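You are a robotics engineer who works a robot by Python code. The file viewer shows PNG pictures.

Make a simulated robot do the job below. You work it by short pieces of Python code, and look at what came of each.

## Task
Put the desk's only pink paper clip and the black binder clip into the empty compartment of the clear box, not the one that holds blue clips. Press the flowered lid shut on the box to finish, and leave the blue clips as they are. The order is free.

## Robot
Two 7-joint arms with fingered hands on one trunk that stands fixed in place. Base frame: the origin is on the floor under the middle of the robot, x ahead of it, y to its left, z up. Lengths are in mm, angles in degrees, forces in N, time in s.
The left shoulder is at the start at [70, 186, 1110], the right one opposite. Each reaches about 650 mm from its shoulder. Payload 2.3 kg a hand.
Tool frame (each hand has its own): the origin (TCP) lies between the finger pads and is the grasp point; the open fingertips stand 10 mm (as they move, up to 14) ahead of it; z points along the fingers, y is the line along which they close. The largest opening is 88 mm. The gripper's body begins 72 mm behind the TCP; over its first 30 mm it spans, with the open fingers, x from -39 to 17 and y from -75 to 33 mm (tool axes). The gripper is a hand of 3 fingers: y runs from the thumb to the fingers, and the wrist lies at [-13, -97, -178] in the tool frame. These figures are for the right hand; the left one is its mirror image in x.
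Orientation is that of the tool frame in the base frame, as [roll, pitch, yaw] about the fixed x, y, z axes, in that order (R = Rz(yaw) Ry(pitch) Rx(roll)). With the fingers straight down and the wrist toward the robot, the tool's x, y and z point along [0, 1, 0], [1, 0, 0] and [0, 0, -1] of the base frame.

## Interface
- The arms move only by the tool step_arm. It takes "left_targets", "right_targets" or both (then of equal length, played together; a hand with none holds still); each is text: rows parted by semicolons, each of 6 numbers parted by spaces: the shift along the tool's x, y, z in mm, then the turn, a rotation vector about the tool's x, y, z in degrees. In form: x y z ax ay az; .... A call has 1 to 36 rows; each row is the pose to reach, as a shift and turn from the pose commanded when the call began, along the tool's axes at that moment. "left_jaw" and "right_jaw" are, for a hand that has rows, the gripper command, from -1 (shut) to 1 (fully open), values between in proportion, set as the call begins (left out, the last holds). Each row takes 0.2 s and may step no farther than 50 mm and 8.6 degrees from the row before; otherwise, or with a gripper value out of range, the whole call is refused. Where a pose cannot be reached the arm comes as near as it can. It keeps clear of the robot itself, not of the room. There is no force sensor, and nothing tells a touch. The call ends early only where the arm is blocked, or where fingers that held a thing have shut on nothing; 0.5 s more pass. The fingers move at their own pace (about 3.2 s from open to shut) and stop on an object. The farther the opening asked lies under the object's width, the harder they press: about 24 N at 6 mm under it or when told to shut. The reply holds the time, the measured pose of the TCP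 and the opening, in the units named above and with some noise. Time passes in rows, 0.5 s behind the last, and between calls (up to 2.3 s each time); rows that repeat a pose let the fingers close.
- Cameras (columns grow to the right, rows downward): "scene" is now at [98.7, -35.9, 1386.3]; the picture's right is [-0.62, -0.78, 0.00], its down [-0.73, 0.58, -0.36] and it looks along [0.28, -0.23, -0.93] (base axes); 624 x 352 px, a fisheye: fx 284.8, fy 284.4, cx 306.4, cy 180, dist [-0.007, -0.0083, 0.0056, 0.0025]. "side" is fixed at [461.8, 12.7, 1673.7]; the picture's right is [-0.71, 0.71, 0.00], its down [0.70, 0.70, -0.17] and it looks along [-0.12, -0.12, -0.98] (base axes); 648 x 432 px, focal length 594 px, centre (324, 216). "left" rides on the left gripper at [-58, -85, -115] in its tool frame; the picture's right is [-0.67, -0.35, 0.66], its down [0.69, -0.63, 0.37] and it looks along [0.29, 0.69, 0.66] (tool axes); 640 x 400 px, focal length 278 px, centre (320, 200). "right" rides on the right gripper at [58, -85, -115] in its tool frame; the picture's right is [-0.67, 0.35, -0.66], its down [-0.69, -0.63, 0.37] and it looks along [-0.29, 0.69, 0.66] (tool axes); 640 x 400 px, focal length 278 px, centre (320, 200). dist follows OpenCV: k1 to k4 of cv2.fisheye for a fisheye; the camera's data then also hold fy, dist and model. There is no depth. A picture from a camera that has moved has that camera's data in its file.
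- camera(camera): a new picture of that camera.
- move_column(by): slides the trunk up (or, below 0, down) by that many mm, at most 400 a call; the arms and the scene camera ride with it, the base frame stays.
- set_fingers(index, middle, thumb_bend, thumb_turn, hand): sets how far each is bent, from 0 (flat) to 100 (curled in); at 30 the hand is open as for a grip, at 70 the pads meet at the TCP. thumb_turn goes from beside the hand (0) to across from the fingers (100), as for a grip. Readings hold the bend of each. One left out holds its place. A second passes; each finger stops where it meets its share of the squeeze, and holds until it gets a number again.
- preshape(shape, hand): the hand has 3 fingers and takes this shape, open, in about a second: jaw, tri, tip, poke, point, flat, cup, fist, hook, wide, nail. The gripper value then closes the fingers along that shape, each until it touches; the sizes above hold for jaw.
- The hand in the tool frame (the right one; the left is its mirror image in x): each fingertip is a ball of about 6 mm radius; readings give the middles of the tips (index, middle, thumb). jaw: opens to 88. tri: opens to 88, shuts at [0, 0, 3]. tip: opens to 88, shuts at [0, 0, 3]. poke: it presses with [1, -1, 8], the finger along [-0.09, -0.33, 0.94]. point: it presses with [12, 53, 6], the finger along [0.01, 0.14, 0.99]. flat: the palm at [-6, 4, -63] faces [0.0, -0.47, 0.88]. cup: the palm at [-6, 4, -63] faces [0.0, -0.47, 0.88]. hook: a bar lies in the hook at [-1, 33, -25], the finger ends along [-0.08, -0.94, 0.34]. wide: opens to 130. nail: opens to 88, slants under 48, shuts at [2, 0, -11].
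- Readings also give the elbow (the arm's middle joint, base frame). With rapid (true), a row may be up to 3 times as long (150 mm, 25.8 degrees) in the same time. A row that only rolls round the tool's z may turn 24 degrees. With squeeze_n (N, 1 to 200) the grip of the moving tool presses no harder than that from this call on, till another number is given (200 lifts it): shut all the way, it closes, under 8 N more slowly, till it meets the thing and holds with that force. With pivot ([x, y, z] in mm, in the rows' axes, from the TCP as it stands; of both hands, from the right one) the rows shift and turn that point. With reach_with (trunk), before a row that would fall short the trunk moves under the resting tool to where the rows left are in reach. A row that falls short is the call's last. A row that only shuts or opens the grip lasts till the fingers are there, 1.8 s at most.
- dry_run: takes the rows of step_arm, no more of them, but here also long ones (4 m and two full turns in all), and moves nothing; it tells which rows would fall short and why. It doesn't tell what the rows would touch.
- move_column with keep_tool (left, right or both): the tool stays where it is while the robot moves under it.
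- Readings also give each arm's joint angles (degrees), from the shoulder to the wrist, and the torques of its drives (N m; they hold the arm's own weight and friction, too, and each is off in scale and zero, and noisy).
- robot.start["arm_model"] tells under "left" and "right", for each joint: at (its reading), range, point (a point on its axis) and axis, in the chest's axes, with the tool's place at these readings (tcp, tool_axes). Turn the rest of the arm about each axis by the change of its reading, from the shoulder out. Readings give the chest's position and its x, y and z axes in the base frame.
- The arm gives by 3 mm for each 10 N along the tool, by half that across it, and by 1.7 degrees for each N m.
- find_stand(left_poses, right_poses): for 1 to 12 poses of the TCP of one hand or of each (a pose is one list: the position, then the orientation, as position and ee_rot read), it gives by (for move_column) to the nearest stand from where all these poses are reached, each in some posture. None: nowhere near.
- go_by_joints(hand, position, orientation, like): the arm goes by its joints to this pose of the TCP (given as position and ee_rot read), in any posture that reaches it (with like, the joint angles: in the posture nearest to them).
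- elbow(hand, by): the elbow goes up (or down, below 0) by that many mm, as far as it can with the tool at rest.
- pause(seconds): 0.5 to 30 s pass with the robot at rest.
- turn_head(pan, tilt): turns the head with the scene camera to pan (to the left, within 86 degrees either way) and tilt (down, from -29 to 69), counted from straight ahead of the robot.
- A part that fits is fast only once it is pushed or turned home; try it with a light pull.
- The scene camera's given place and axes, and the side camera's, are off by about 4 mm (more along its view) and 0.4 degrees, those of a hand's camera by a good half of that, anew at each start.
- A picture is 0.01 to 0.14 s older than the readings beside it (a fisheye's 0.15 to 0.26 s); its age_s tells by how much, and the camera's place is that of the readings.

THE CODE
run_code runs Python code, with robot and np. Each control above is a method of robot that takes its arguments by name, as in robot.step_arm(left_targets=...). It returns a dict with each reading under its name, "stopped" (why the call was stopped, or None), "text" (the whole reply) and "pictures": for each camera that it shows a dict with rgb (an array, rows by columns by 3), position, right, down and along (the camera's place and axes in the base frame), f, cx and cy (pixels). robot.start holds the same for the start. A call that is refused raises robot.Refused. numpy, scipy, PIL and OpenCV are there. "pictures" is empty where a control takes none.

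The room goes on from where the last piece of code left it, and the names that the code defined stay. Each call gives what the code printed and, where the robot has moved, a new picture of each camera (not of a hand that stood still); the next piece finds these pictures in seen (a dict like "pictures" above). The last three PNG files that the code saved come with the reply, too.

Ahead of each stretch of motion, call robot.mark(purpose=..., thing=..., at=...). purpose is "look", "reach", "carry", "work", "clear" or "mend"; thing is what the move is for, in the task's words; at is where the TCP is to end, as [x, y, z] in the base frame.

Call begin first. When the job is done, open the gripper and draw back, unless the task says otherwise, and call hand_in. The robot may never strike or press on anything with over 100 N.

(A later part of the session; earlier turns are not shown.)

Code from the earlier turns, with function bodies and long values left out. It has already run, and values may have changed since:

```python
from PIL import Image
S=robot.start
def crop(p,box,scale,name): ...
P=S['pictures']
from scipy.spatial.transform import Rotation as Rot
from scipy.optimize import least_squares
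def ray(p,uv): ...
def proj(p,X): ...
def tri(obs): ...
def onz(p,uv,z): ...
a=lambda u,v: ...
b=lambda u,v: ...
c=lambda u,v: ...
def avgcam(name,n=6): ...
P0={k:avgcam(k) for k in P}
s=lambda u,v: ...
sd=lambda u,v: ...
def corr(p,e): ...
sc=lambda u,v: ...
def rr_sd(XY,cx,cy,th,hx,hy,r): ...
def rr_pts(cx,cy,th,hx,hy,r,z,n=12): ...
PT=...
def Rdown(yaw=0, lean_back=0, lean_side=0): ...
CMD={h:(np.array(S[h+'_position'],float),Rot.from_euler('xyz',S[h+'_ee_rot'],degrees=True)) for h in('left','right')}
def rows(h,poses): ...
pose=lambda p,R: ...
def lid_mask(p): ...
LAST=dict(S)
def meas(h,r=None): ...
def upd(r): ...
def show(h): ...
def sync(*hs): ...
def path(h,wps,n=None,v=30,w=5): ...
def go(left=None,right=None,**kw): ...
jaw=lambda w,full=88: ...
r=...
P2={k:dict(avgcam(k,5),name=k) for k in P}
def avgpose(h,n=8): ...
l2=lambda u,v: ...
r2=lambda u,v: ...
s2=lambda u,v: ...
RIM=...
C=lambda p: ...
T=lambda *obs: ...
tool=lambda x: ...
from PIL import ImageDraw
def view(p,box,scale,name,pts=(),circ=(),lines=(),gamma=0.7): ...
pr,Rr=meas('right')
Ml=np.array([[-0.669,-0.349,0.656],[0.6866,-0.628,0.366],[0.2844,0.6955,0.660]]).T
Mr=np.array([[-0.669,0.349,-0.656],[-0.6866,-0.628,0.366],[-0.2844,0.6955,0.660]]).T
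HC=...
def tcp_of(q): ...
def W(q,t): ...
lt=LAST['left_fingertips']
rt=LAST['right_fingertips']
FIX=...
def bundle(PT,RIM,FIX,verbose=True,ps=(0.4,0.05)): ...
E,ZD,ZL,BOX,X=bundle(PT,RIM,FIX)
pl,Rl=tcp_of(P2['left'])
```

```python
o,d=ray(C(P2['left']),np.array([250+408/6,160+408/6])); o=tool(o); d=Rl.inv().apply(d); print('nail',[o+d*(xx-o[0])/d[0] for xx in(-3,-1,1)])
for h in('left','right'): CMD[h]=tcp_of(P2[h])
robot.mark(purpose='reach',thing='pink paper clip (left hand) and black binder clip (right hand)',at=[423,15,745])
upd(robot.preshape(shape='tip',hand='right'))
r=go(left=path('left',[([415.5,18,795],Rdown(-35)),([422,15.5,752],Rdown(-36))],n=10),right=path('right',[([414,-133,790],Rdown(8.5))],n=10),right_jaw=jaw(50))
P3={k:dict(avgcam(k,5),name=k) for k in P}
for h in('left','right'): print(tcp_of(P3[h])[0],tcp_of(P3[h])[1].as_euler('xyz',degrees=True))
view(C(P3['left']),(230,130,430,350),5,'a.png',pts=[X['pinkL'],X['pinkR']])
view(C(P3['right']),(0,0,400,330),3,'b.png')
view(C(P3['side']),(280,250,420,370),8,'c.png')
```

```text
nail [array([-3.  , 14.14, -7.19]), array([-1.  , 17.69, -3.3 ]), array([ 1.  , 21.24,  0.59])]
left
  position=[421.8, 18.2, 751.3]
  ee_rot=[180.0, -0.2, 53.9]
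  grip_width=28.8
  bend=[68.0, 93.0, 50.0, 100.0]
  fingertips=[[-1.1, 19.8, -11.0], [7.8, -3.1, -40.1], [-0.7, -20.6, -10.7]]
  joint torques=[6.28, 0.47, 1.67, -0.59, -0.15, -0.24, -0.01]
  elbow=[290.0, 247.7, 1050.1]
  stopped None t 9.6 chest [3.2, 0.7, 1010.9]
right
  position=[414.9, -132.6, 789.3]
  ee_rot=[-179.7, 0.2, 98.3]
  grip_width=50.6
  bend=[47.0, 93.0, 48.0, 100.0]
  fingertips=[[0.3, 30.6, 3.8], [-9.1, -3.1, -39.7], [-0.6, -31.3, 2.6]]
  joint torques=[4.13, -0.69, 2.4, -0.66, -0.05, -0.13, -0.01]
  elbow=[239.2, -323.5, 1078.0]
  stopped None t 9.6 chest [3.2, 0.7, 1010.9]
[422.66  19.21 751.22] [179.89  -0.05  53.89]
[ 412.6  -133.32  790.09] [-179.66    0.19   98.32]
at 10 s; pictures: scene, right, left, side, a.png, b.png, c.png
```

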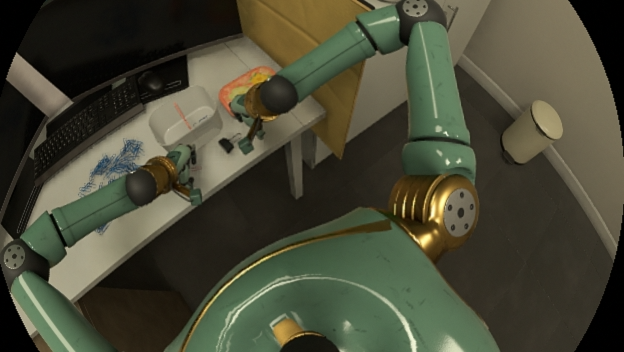

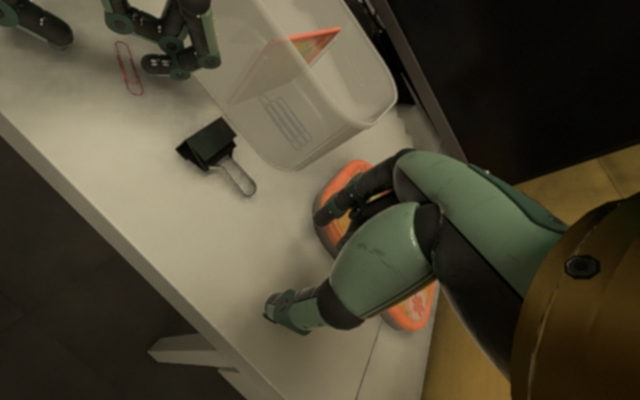

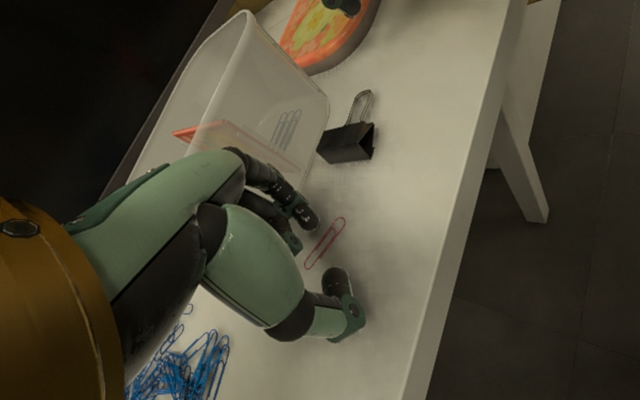

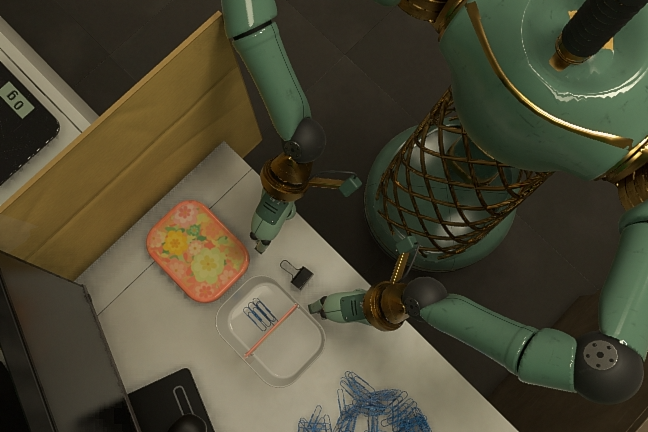

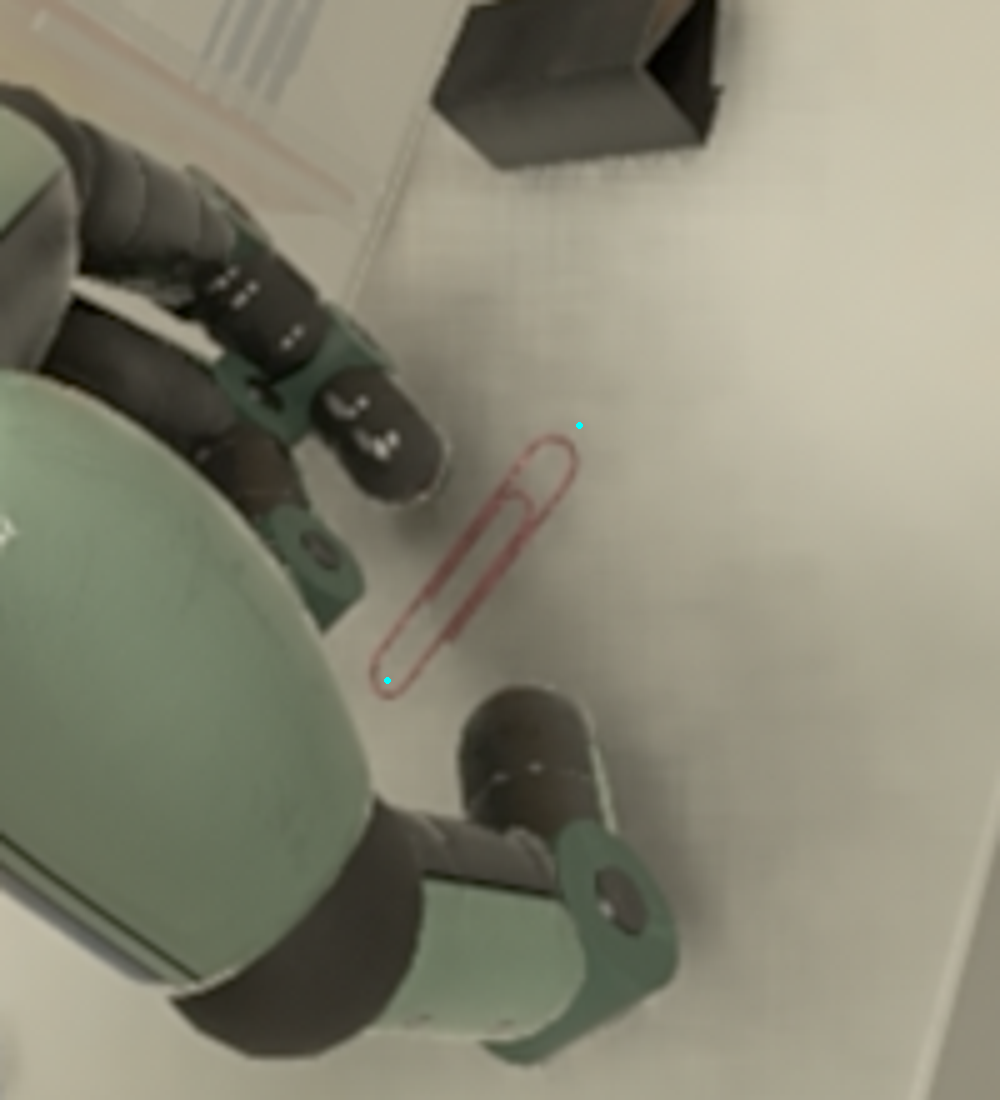

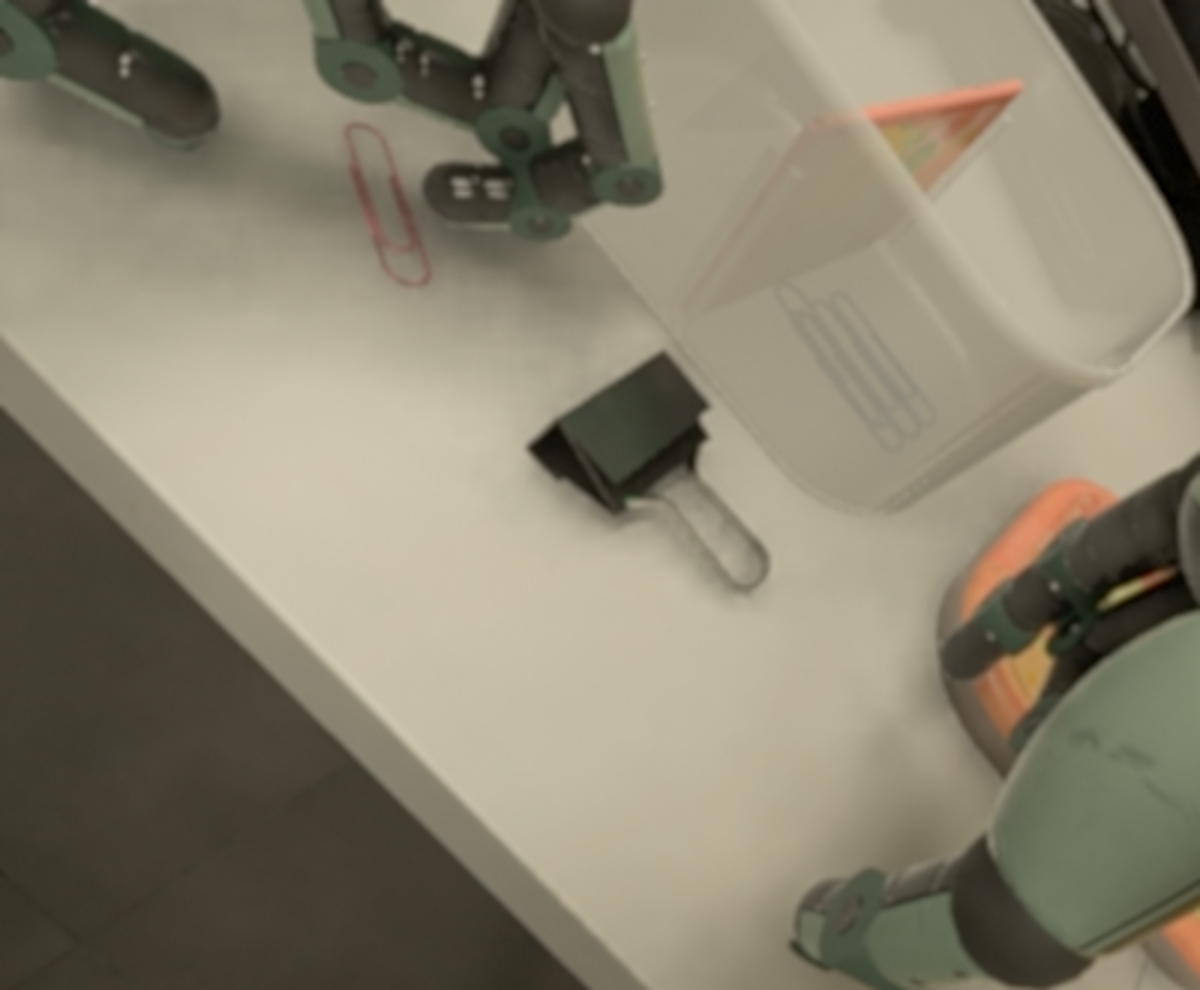

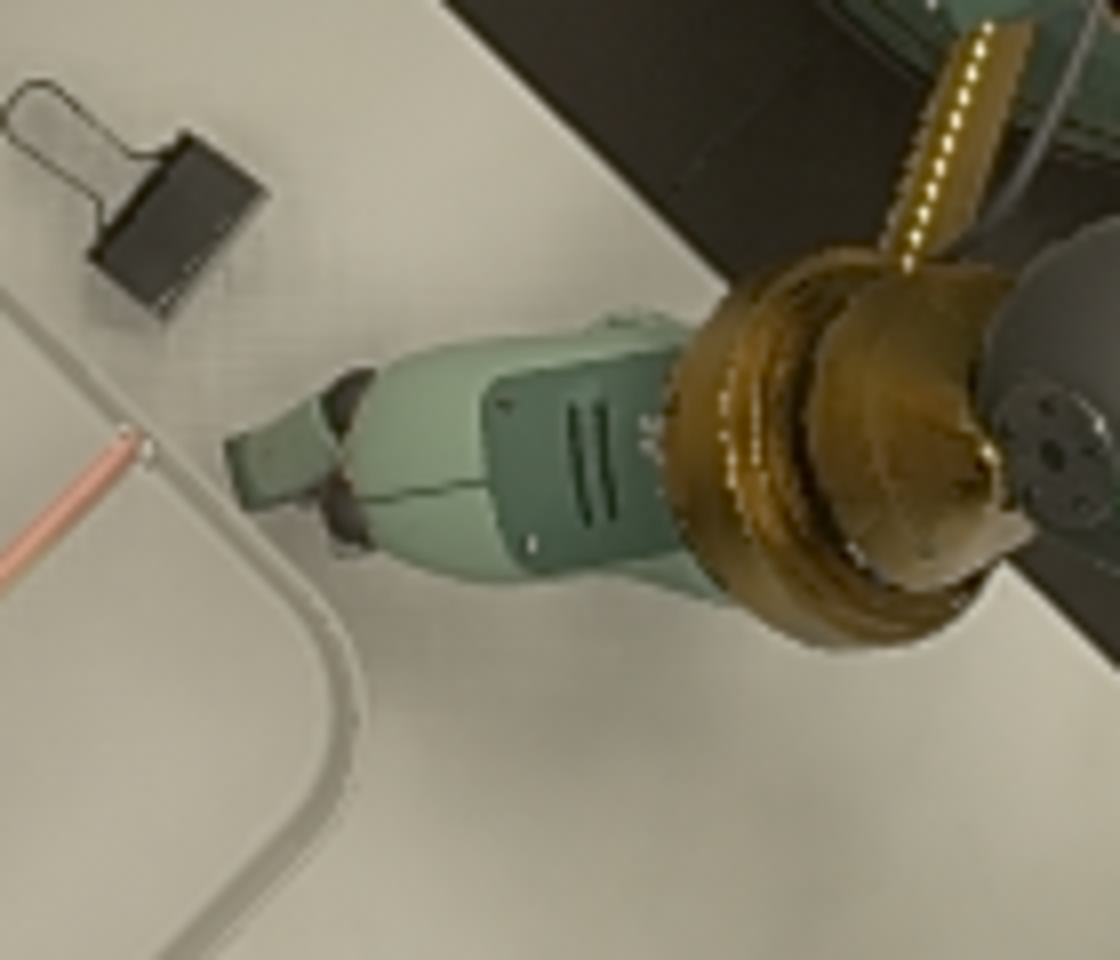

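```python
l3=lambda u,v:(P3['left'],np.array([230+u/5,130+v/5])); r3=lambda u,v:(P3['right'],np.array([u/3,v/3])); s3=lambda u,v:(P3['side'],np.array([280+u/8,250+v/8]))
add={'pinkL':[l3(379,692),r3(359,124)],'pinkR':[l3(568,439),r3(415,285)],'divfar':[r3(1022,84)]}
for k,v in add.items(): PT[k]=(PT[k][0],PT[k][1],PT[k][2]+v)
PT['b_topfar']=(None,0,[l3(433,101),r3(664,352),s3(155,312)])
PT['b_topnear']=(None,0,[l3(643,66),r3(557,420),s3(262,186)])
PT['b_botnear']=(None,0,[l3(708,144),r3(528,447)])
PT['b_mouthnear']=(None,0,[r3(617,513),s3(186,132)])
PT['b_mouthfar']=(None,0,[r3(708,436),s3(90,257)])
PT['b_handle']=(None,0,[r3(761,582),s3(14,92),(P3['left'],np.array([367,91.5]))])
FIX+=[(W(P3['left'],lt[0]),*r3(452,192)),(W(P3['left'],lt[2]),*r3(180,103))]
E,ZD,ZL,BOX,X=bundle(PT,RIM,FIX,ps=(0.8,0.08))
pl,Rl=tcp_of(P3['left'])
for z in(ZD-1,ZD+.6,ZD+2): print([tool(onz(C(P3['left']),l3(*u)[1],z)) for u in[(379,692),(568,439),(465,545),(492,585)]])
view(C(P3['right']),(0,0,240,120),5,'b.png',gamma=.5)
view(C(P3['left']),(290,60,410,180),8,'a.png',gamma=.5)
```

```text
{'scene': array([-0.65,  0.96, -1.08, -0.03, -0.22, -0.09]), 'side': array([ 2.15, -1.77, -1.57,  0.02,  0.32,  0.25]), 'left': array([-0.38, -1.6 , -0.74, -0.06,  0.04, -0.02]), 'right': array([ 0.5 , -0.87, -0.87,  0.05, -0.13,  0.24])}
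[[-0.11  0.31  0.17 -0.02  0.02 -0.  ]
 [-0.66 -0.19  0.14 -0.01 -0.05 -0.05]
 [-0.01  0.46  0.42 -0.03  0.04  0.06]
 [ 0.17 -0.43  0.47  0.04 -0.    0.01]
 [ 0.53 -0.78 -0.7   0.02  0.01 -0.02]
 [ 0.1  -0.16 -0.82 -0.   -0.03  0.03]]
desk,lid z [750.03 764.73] [0.92 1.09]
box [517.09 -29.36  -0.06  55.26  72.98  31.99 827.79] [0.85 0.53 0.51 0.37 0.44 1.31 0.91]
rms 0.8765945755067912
pinkL [438.76  31.14 750.55] [[0.0, -0.3], [-0.1, 0.5], [0.5, 0.5], [-0.7, -0.6], [-0.2, -0.4], [0.1, 0.2], [0.3, -0.0]]
pinkR [423.42  -3.1  750.69] [[-0.9, 0.3], [0.5, -0.1], [-0.1, -0.4], [0.6, 0.3], [0.2, 0.1], [0.1, 0.0], [-0.3, -0.2]]
pink [431.01  14.18 750.65] [[-0.3, -0.0], [-0.0, 0.0], [-0.1, 0.4], [0.2, -0.0]]
green [ 519.36 -171.23  764.76] [[-0.0, 0.1], [-0.0, -0.0], [-0.1, -0.1], [0.4, -0.1], [0.1, 0.1], [-0.0, -0.0]]
yellow [ 532.98 -230.56  764.79] [[-0.3, 0.1], [-0.2, 0.2], [-0.1, -0.0], [-0.3, -0.1], [0.3, 0.2], [0.2, 0.1]]
white [ 516.88 -203.59  764.72] [[-0.5, -0.2], [-0.2, 0.2], [0.7, -0.4], [-0.6, 0.2], [-0.2, 0.2], [-0.3, -0.6]]
f1 [ 551.43 -144.13  764.7 ] [[0.1, 0.1], [-0.2, 0.3], [0.2, 0.1], [0.4, -0.4]]
f2 [ 559.57 -198.93  764.65] [[0.5, -0.2], [0.1, -0.8], [0.3, -0.3], [-0.3, -0.1]]
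f3 [ 551.09 -259.26  764.76] [[0.3, 0.0], [0.6, 0.9], [-0.6, 0.0], [0.2, 0.0]]
f4 [ 490.14 -255.29  764.74] [[-0.1, 0.3], [-0.2, 0.4], [-0.1, -0.3]]
f5 [ 477.85 -153.12  764.76] [[-0.1, 0.2], [-0.2, 0.0], [-0.6, 0.7], [0.1, -0.4], [0.1, 0.5]]
pad [648.41 -81.28 755.61] [[-0.6, -0.5], [-0.5, -0.2], [-0.1, 0.4], [-0.2, -0.4]]
divfar [567.79 -29.19 816.63] [[-0.0, -0.7], [0.2, 0.1], [-0.4, -0.6], [0.1, -0.3], [0.5, -0.8], [-1.2, 0.1]]
seam [ 365.15 -237.12  750.02] [[0.1, -0.5], [0.2, 0.6], [0.1, -0.7]]
bcTopFar [ 429.75 -122.64  764.61] [[0.2, 0.8], [-0.7, -0.7], [-1.5, -1.0], [-0.1, -0.5], [0.5, -1.8]]
handle [ 420.78 -174.33  752.76] [[0.4, -0.2], [-0.1, 0.0], [-0.6, 0.6], [-0.4, -0.5]]
b_topfar [449.87 -39.32 765.4 ] [[0.3, -0.5], [0.2, 0.1], [1.6, 3.5]]
b_topnear [417.94 -42.73 764.97] [[0.0, -0.4], [0.1, 0.3], [1.4, 2.7]]
b_botnear [418.32 -40.57 750.45] [[-0.5, -0.0], [-0.3, 0.4]]
b_mouthnear [417.72 -62.32 760.29] [[0.4, 0.3], [2.0, 0.6]]
b_mouthfar [447.91 -58.53 761.24] [[0.5, 0.3], [1.8, 0.7]]
b_handle [440.15 -90.63 751.19] [[-0.2, 0.7], [0.6, 3.6], [-0.3, -0.4]]
[[-0.7, 1.1], [0.6, 0.6], [0.6, 1.5], [0.0, 1.0], [0.3, 1.0], [2.1, -1.2], [-0.6, -1.9]]
[-0.21 -0.9  -1.23 -1.09 -1.37 -1.47 -2.42 -3.15 -3.37 -3.49 -1.34 -0.77 -0.03  0.63  0.93 -0.82 -1.08 -0.88 -0.67 -1.67 -0.36  0.34 -0.08  0.11
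 -0.7  -0.95 -2.16 -2.83 -0.9  -0.35  0.87  1.15  1.45 -0.23 -1.57 -1.92 -0.71 -0.59 -1.29  0.42 -0.67  0.75 -0.04  1.19  0.84 -0.24  0.04 -0.42
  0.61  0.52  1.05  1.33 -0.99  2.33  1.95  0.26 -0.03  0.25  0.07  0.05  1.12  2.39  2.29  1.72  1.22  2.1  -0.13  0.69  0.75  0.45  0.95  1.61
  0.73  0.45 -0.66  0.61  2.09  2.6   1.01  2.36 -0.13 -0.08]
[array([21.1 ,  7.16,  2.23]), array([-15.86,  15.04,   2.21]), array([ 2.15, 14.3 ,  2.22]), array([1.29, 7.22, 2.21])]
[array([20.01,  5.91,  0.62]), array([-16.45,  13.69,   0.61]), array([ 1.32, 12.95,  0.62]), array([0.47, 5.97, 0.61])]
[array([19.06,  4.82, -0.78]), array([-16.97,  12.5 ,  -0.8 ]), array([ 0.59, 11.78, -0.78]), array([-0.25,  4.88, -0.8 ])]
at 10 s; pictures: b.png, a.png
```

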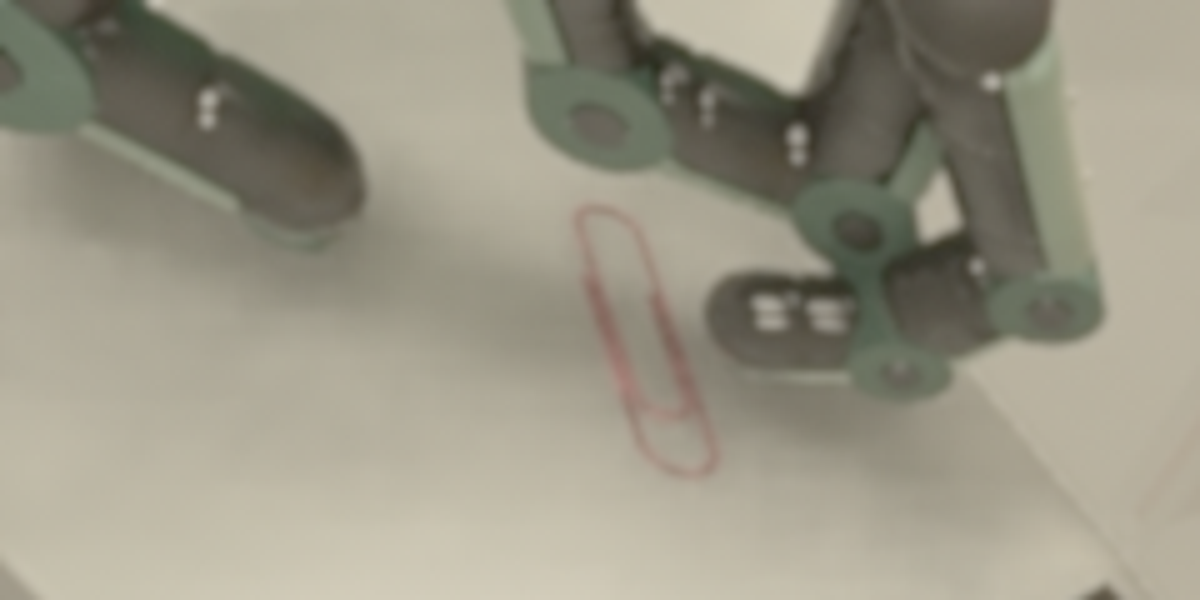

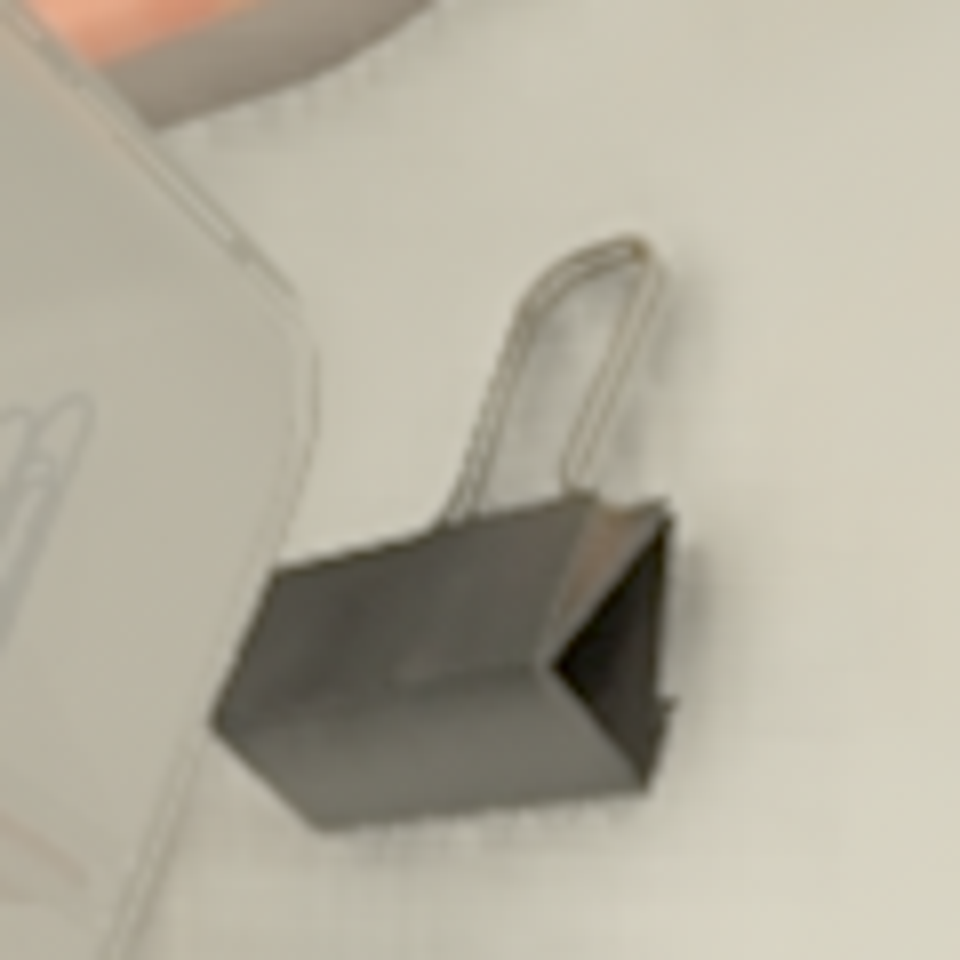

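```python
CMD['left']=(np.array([422.6,18.5,751.2]),CMD['left'][1])
robot.mark(purpose='reach',thing='pink paper clip',at=[423,18,744])
p0,R0=CMD['left']
r=go(left=[(p0+R0.apply([0.3,0.3,4]),R0),(p0+R0.apply([0.5,0.5,7.2]),R0)])
Pd=dict(robot.camera(camera='right')['pictures']['right'],name='right')
r=go(left=[CMD['left']],left_jaw=-1,squeeze_n=5)
P4={k:dict(avgcam(k,4),name=k) for k in('left','right')}
view(C(P4['left']),(260,170,400,320),7,'a.png',gamma=.55)
view(C(P4['right']),(0,0,240,120),5,'b.png',gamma=.55)
view(Pd,(0,0,240,120),5,'c.png',gamma=.55)
```

```text
left
  position=[422.9, 17.0, 744.4]
  ee_rot=[179.9, -0.1, 53.9]
  grip_width=28.8
  bend=[68.0, 93.0, 50.0, 100.0]
  fingertips=[[-1.1, 19.8, -11.0], [7.8, -3.1, -40.1], [-0.7, -20.6, -10.7]]
  joint torques=[6.56, 0.0, 1.93, -0.25, -0.21, -0.09, 0.09]
  elbow=[289.0, 249.4, 1043.8]
  stopped None t 10.2 chest [3.2, 0.7, 1010.8]
left
  position=[423.3, 17.3, 744.7]
  ee_rot=[179.9, -0.1, 53.9]
  grip_width=2.3
  bend=[75.0, 96.0, 50.0, 100.0]
  fingertips=[[-2.9, 4.8, -9.5], [8.2, -2.3, -43.0], [-2.2, -12.7, -9.9]]
  joint torques=[6.74, 0.16, 1.58, -0.07, -0.02, -0.18, -0.02]
  elbow=[289.0, 249.4, 1043.8]
  stopped None t 12.1 chest [3.2, 0.8, 1010.9]
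at 12 s; pictures: scene, left, side, a.png, b.png, c.png
```

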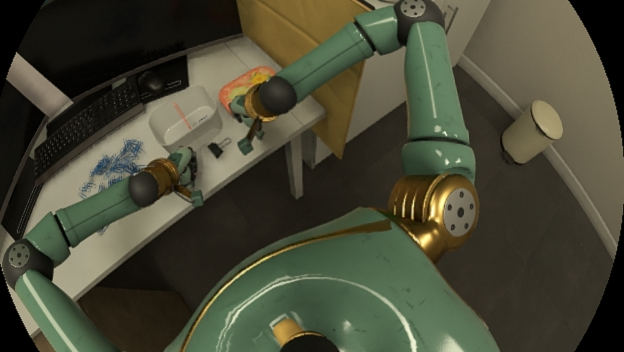

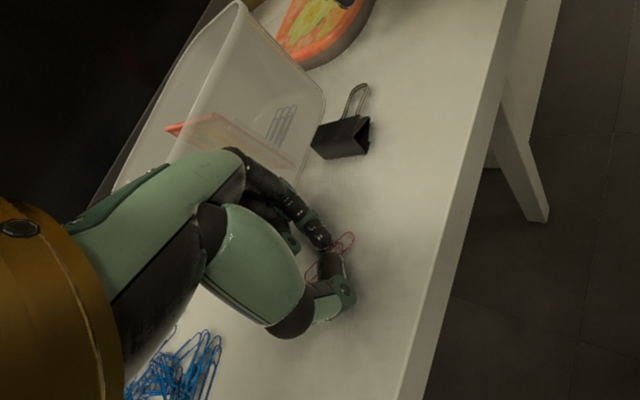

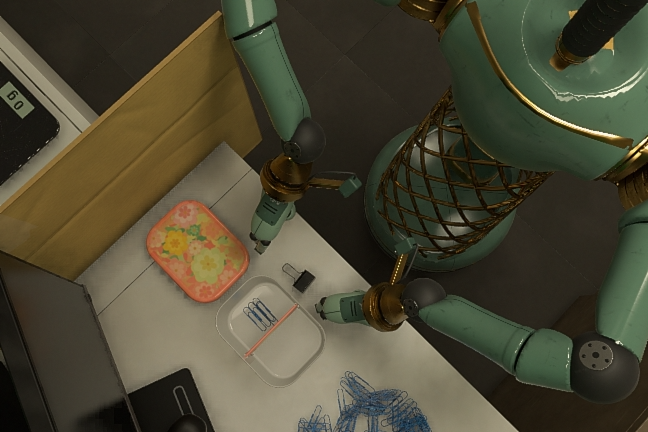

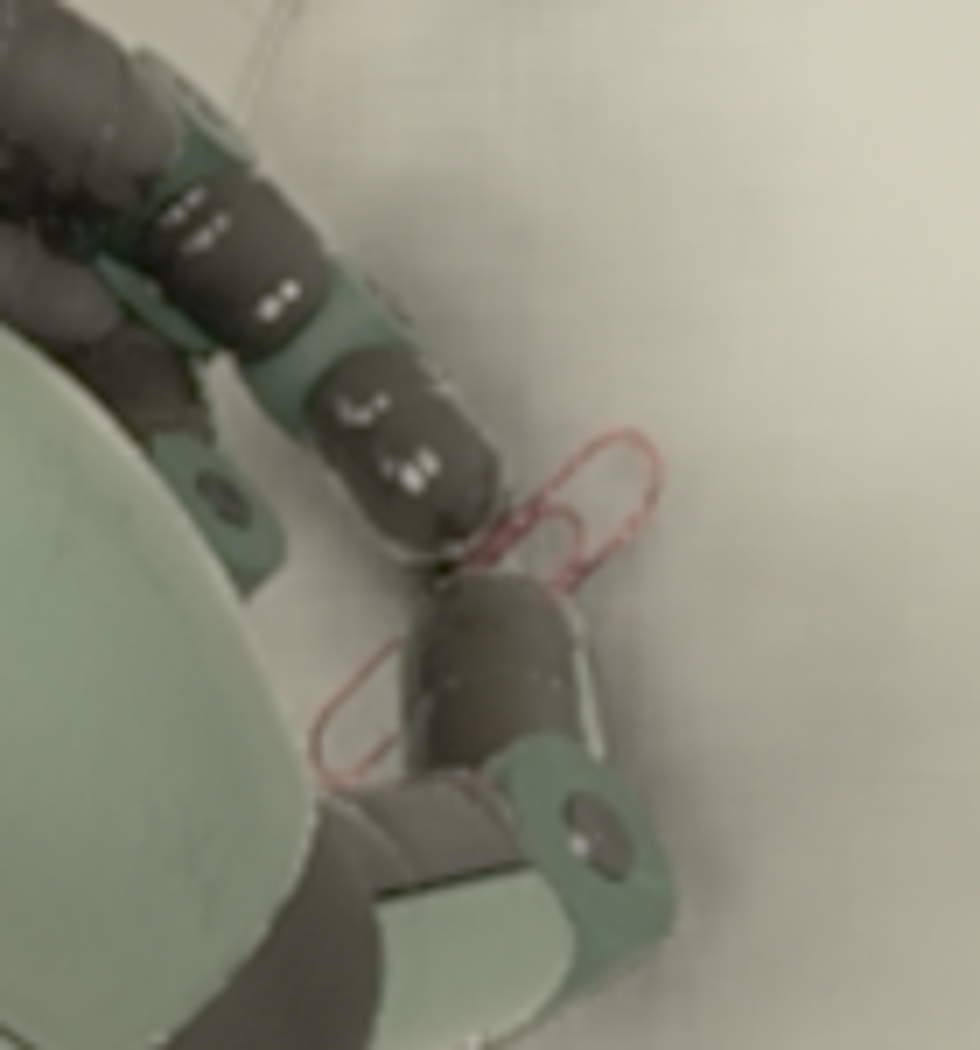

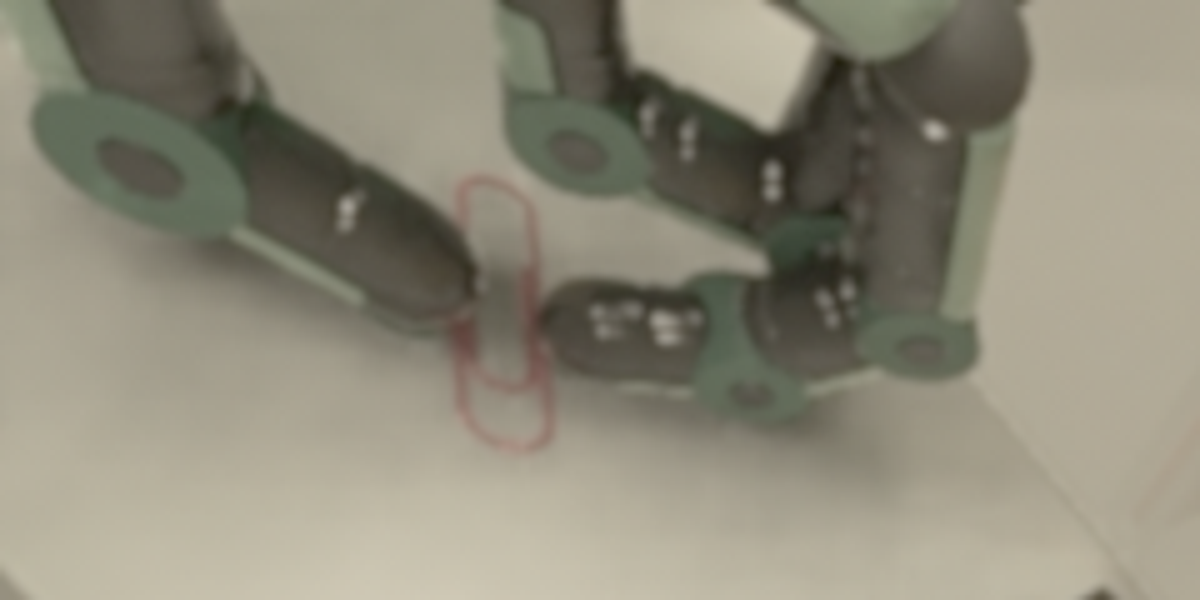

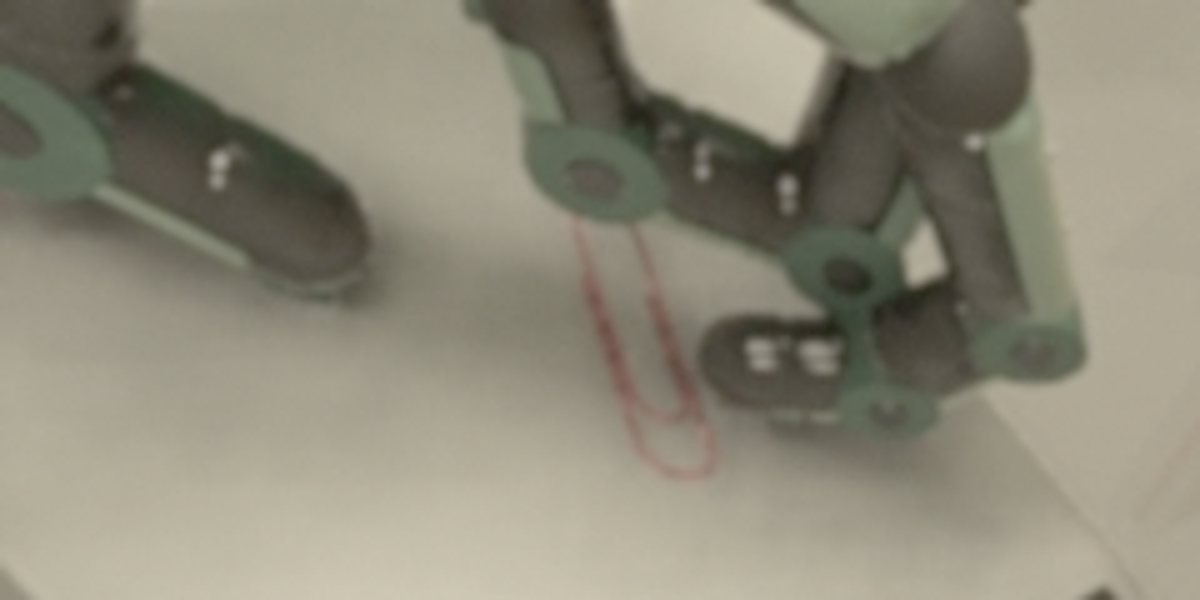

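```python
robot.mark(purpose='carry',thing='pink paper clip',at=[517,5,756])
p0,R0=CMD['left']
r=go(left=[(p0+[0,0,8*i],R0) for i in range(1,5)])
P5={k:dict(avgcam(k,4),name=k) for k in('left','right','side')}
view(C(P5['left']),(260,170,400,320),7,'a.png',gamma=.55)
view(C(P5['right']),(0,0,300,220),4,'b.png',gamma=.55)
view(C(P5['side']),(200,250,350,400),7,'c.png',lines=[rr_pts(*BOX)])
for u in [(650,965),(690,1005),(730,1028),(790,1030),(830,1005),(900,935),(945,890),(955,840),(930,790),(860,710)]: print(onz(C(P0['side']),a(*u)[1],753))
```

```text
left
  position=[423.3, 15.5, 777.1]
  ee_rot=[180.0, -0.1, 53.9]
  grip_width=1.6
  bend=[75.0, 99.0, 50.0, 100.0]
  fingertips=[[-2.9, 4.8, -9.5], [8.5, -3.5, -46.1], [-2.2, -12.7, -9.9]]
  joint torques=[6.62, -0.04, 1.84, -0.64, -0.14, -0.16, 0.05]
  elbow=[281.9, 247.7, 1069.4]
  stopped None t 14.0 chest [3.5, 0.9, 1010.6]
[568.07  -9.07 753.  ]
[567.78   7.92 753.  ]
[564.02  21.3  753.  ]
[551.74  34.57 753.  ]
[538.11  37.96 753.  ]
[508.7   38.45 753.  ]
[489.66  38.77 753.  ]
[476.95  30.46 753.  ]
[471.68  14.5  753.  ]
[469.67 -17.78 753.  ]
at 14 s; pictures: scene, left, side, a.png, b.png, c.png
```

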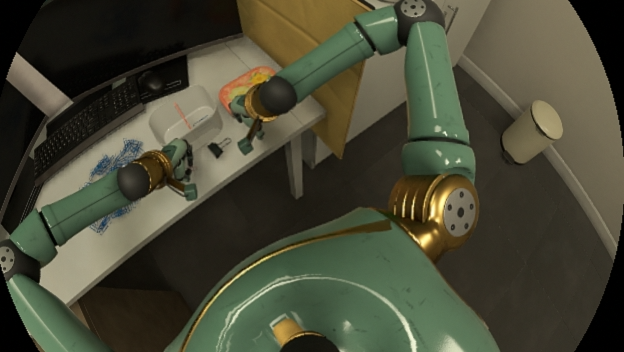

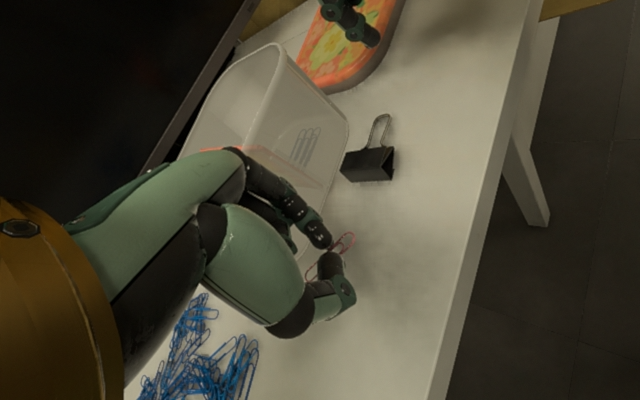

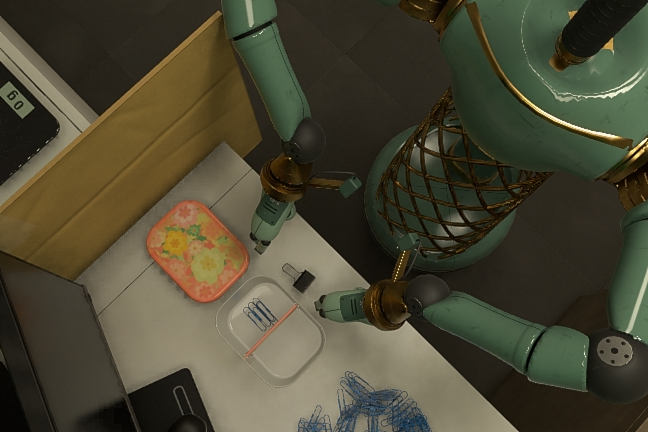

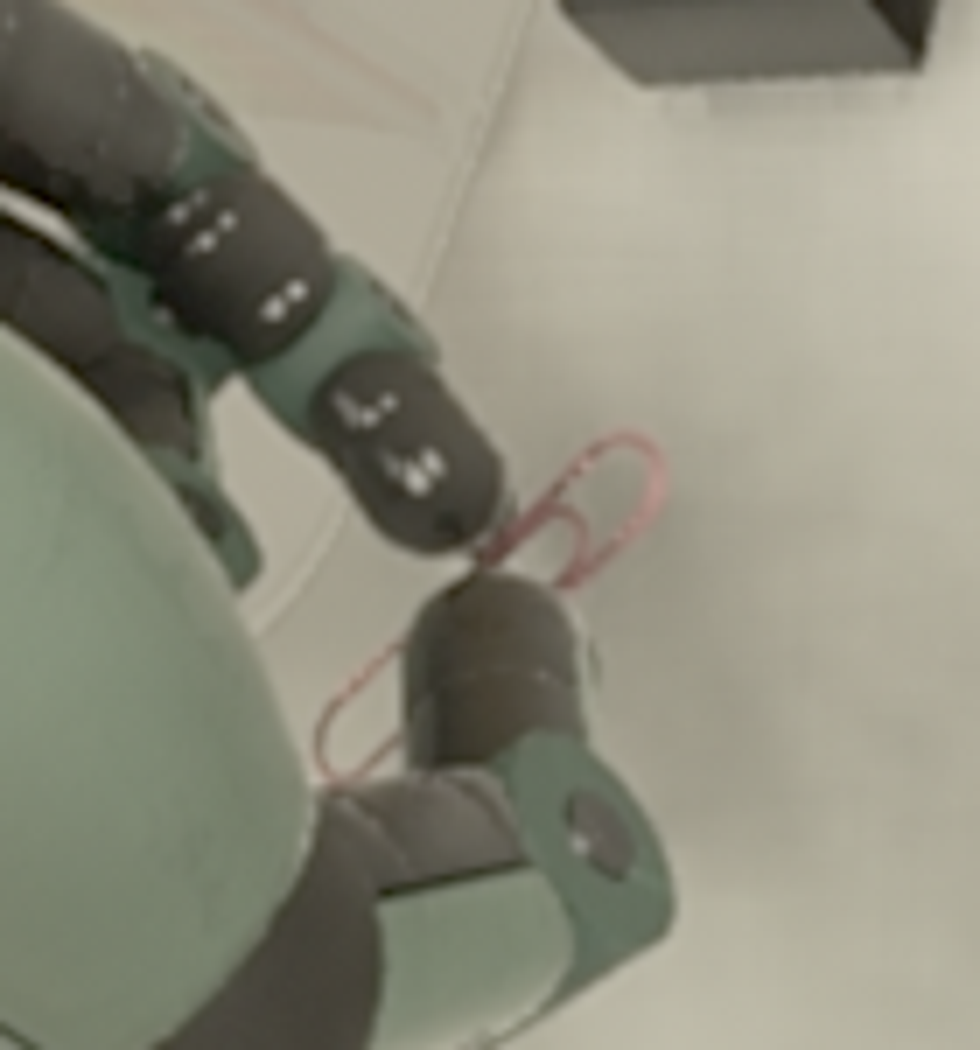

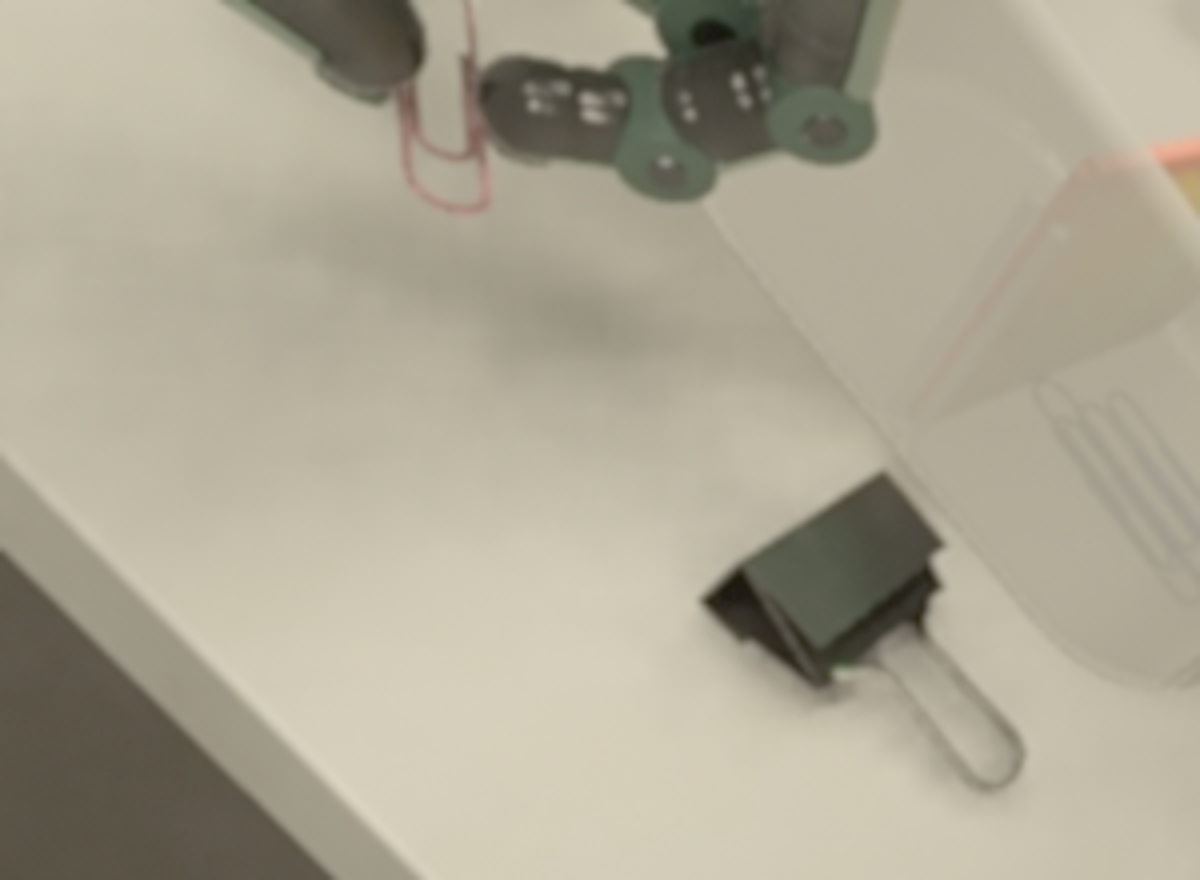

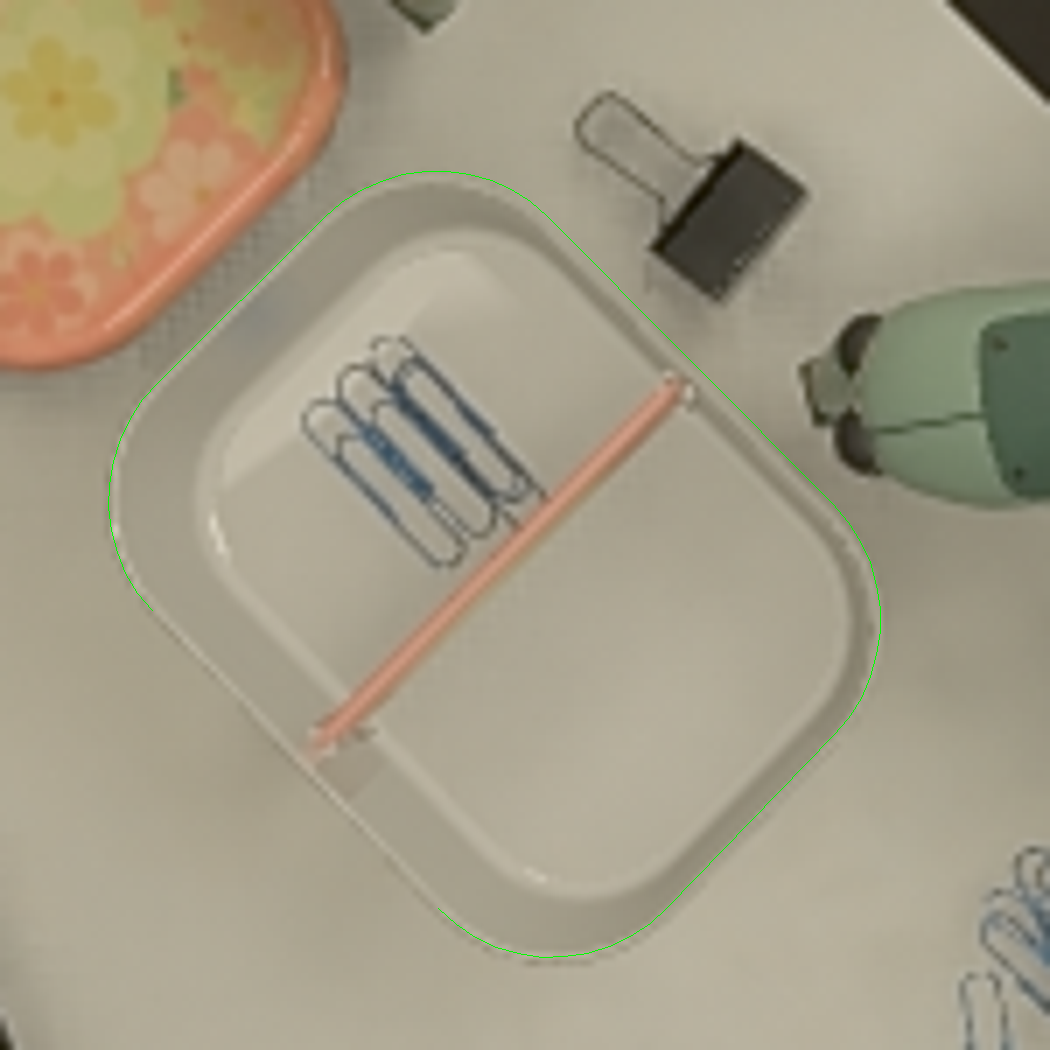

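```python
CMD['left']=(np.array([423.2,16.8,776.6]),CMD['left'][1])
pp=path('left',[([425,16,825],Rdown(-32)),([455,10,850],Rdown(-18)),([505,3,848],Rdown(-4)),([518,1,820],Rdown(-1)),([519,1,768],Rdown(-1))],n=17)
print(robot.dry_run(left_targets=rows('left',pp))['text'])
r=go(left=pp)
P6={k:dict(avgcam(k,3),name=k) for k in('left','right','side')}
view(C(P6['left']),(150,100,450,400),4,'a.png',gamma=.6)
view(C(P6['side']),(200,250,350,400),7,'c.png')
```

```text
every row is in reach
left fingertips at the last pose, as now bent (base frame): [[524.0, -3.0, 778.0], [516.0, 8.0, 815.0], [507.0, -2.0, 779.0]]
left
  position=[520.2, -0.4, 767.2]
  ee_rot=[179.8, 0.0, 88.8]
  grip_width=1.6
  bend=[75.0, 99.0, 50.0, 100.0]
  fingertips=[[-2.9, 4.8, -9.5], [8.5, -3.5, -46.1], [-2.2, -12.7, -9.9]]
  joint torques=[8.41, 0.7, 1.23, -0.92, -0.21, -0.18, 0.0]
  elbow=[297.1, 154.4, 1042.4]
  stopped None t 17.9 chest [3.7, 1.2, 1010.6]
at 18 s; pictures: scene, left, side, a.png, c.png
```

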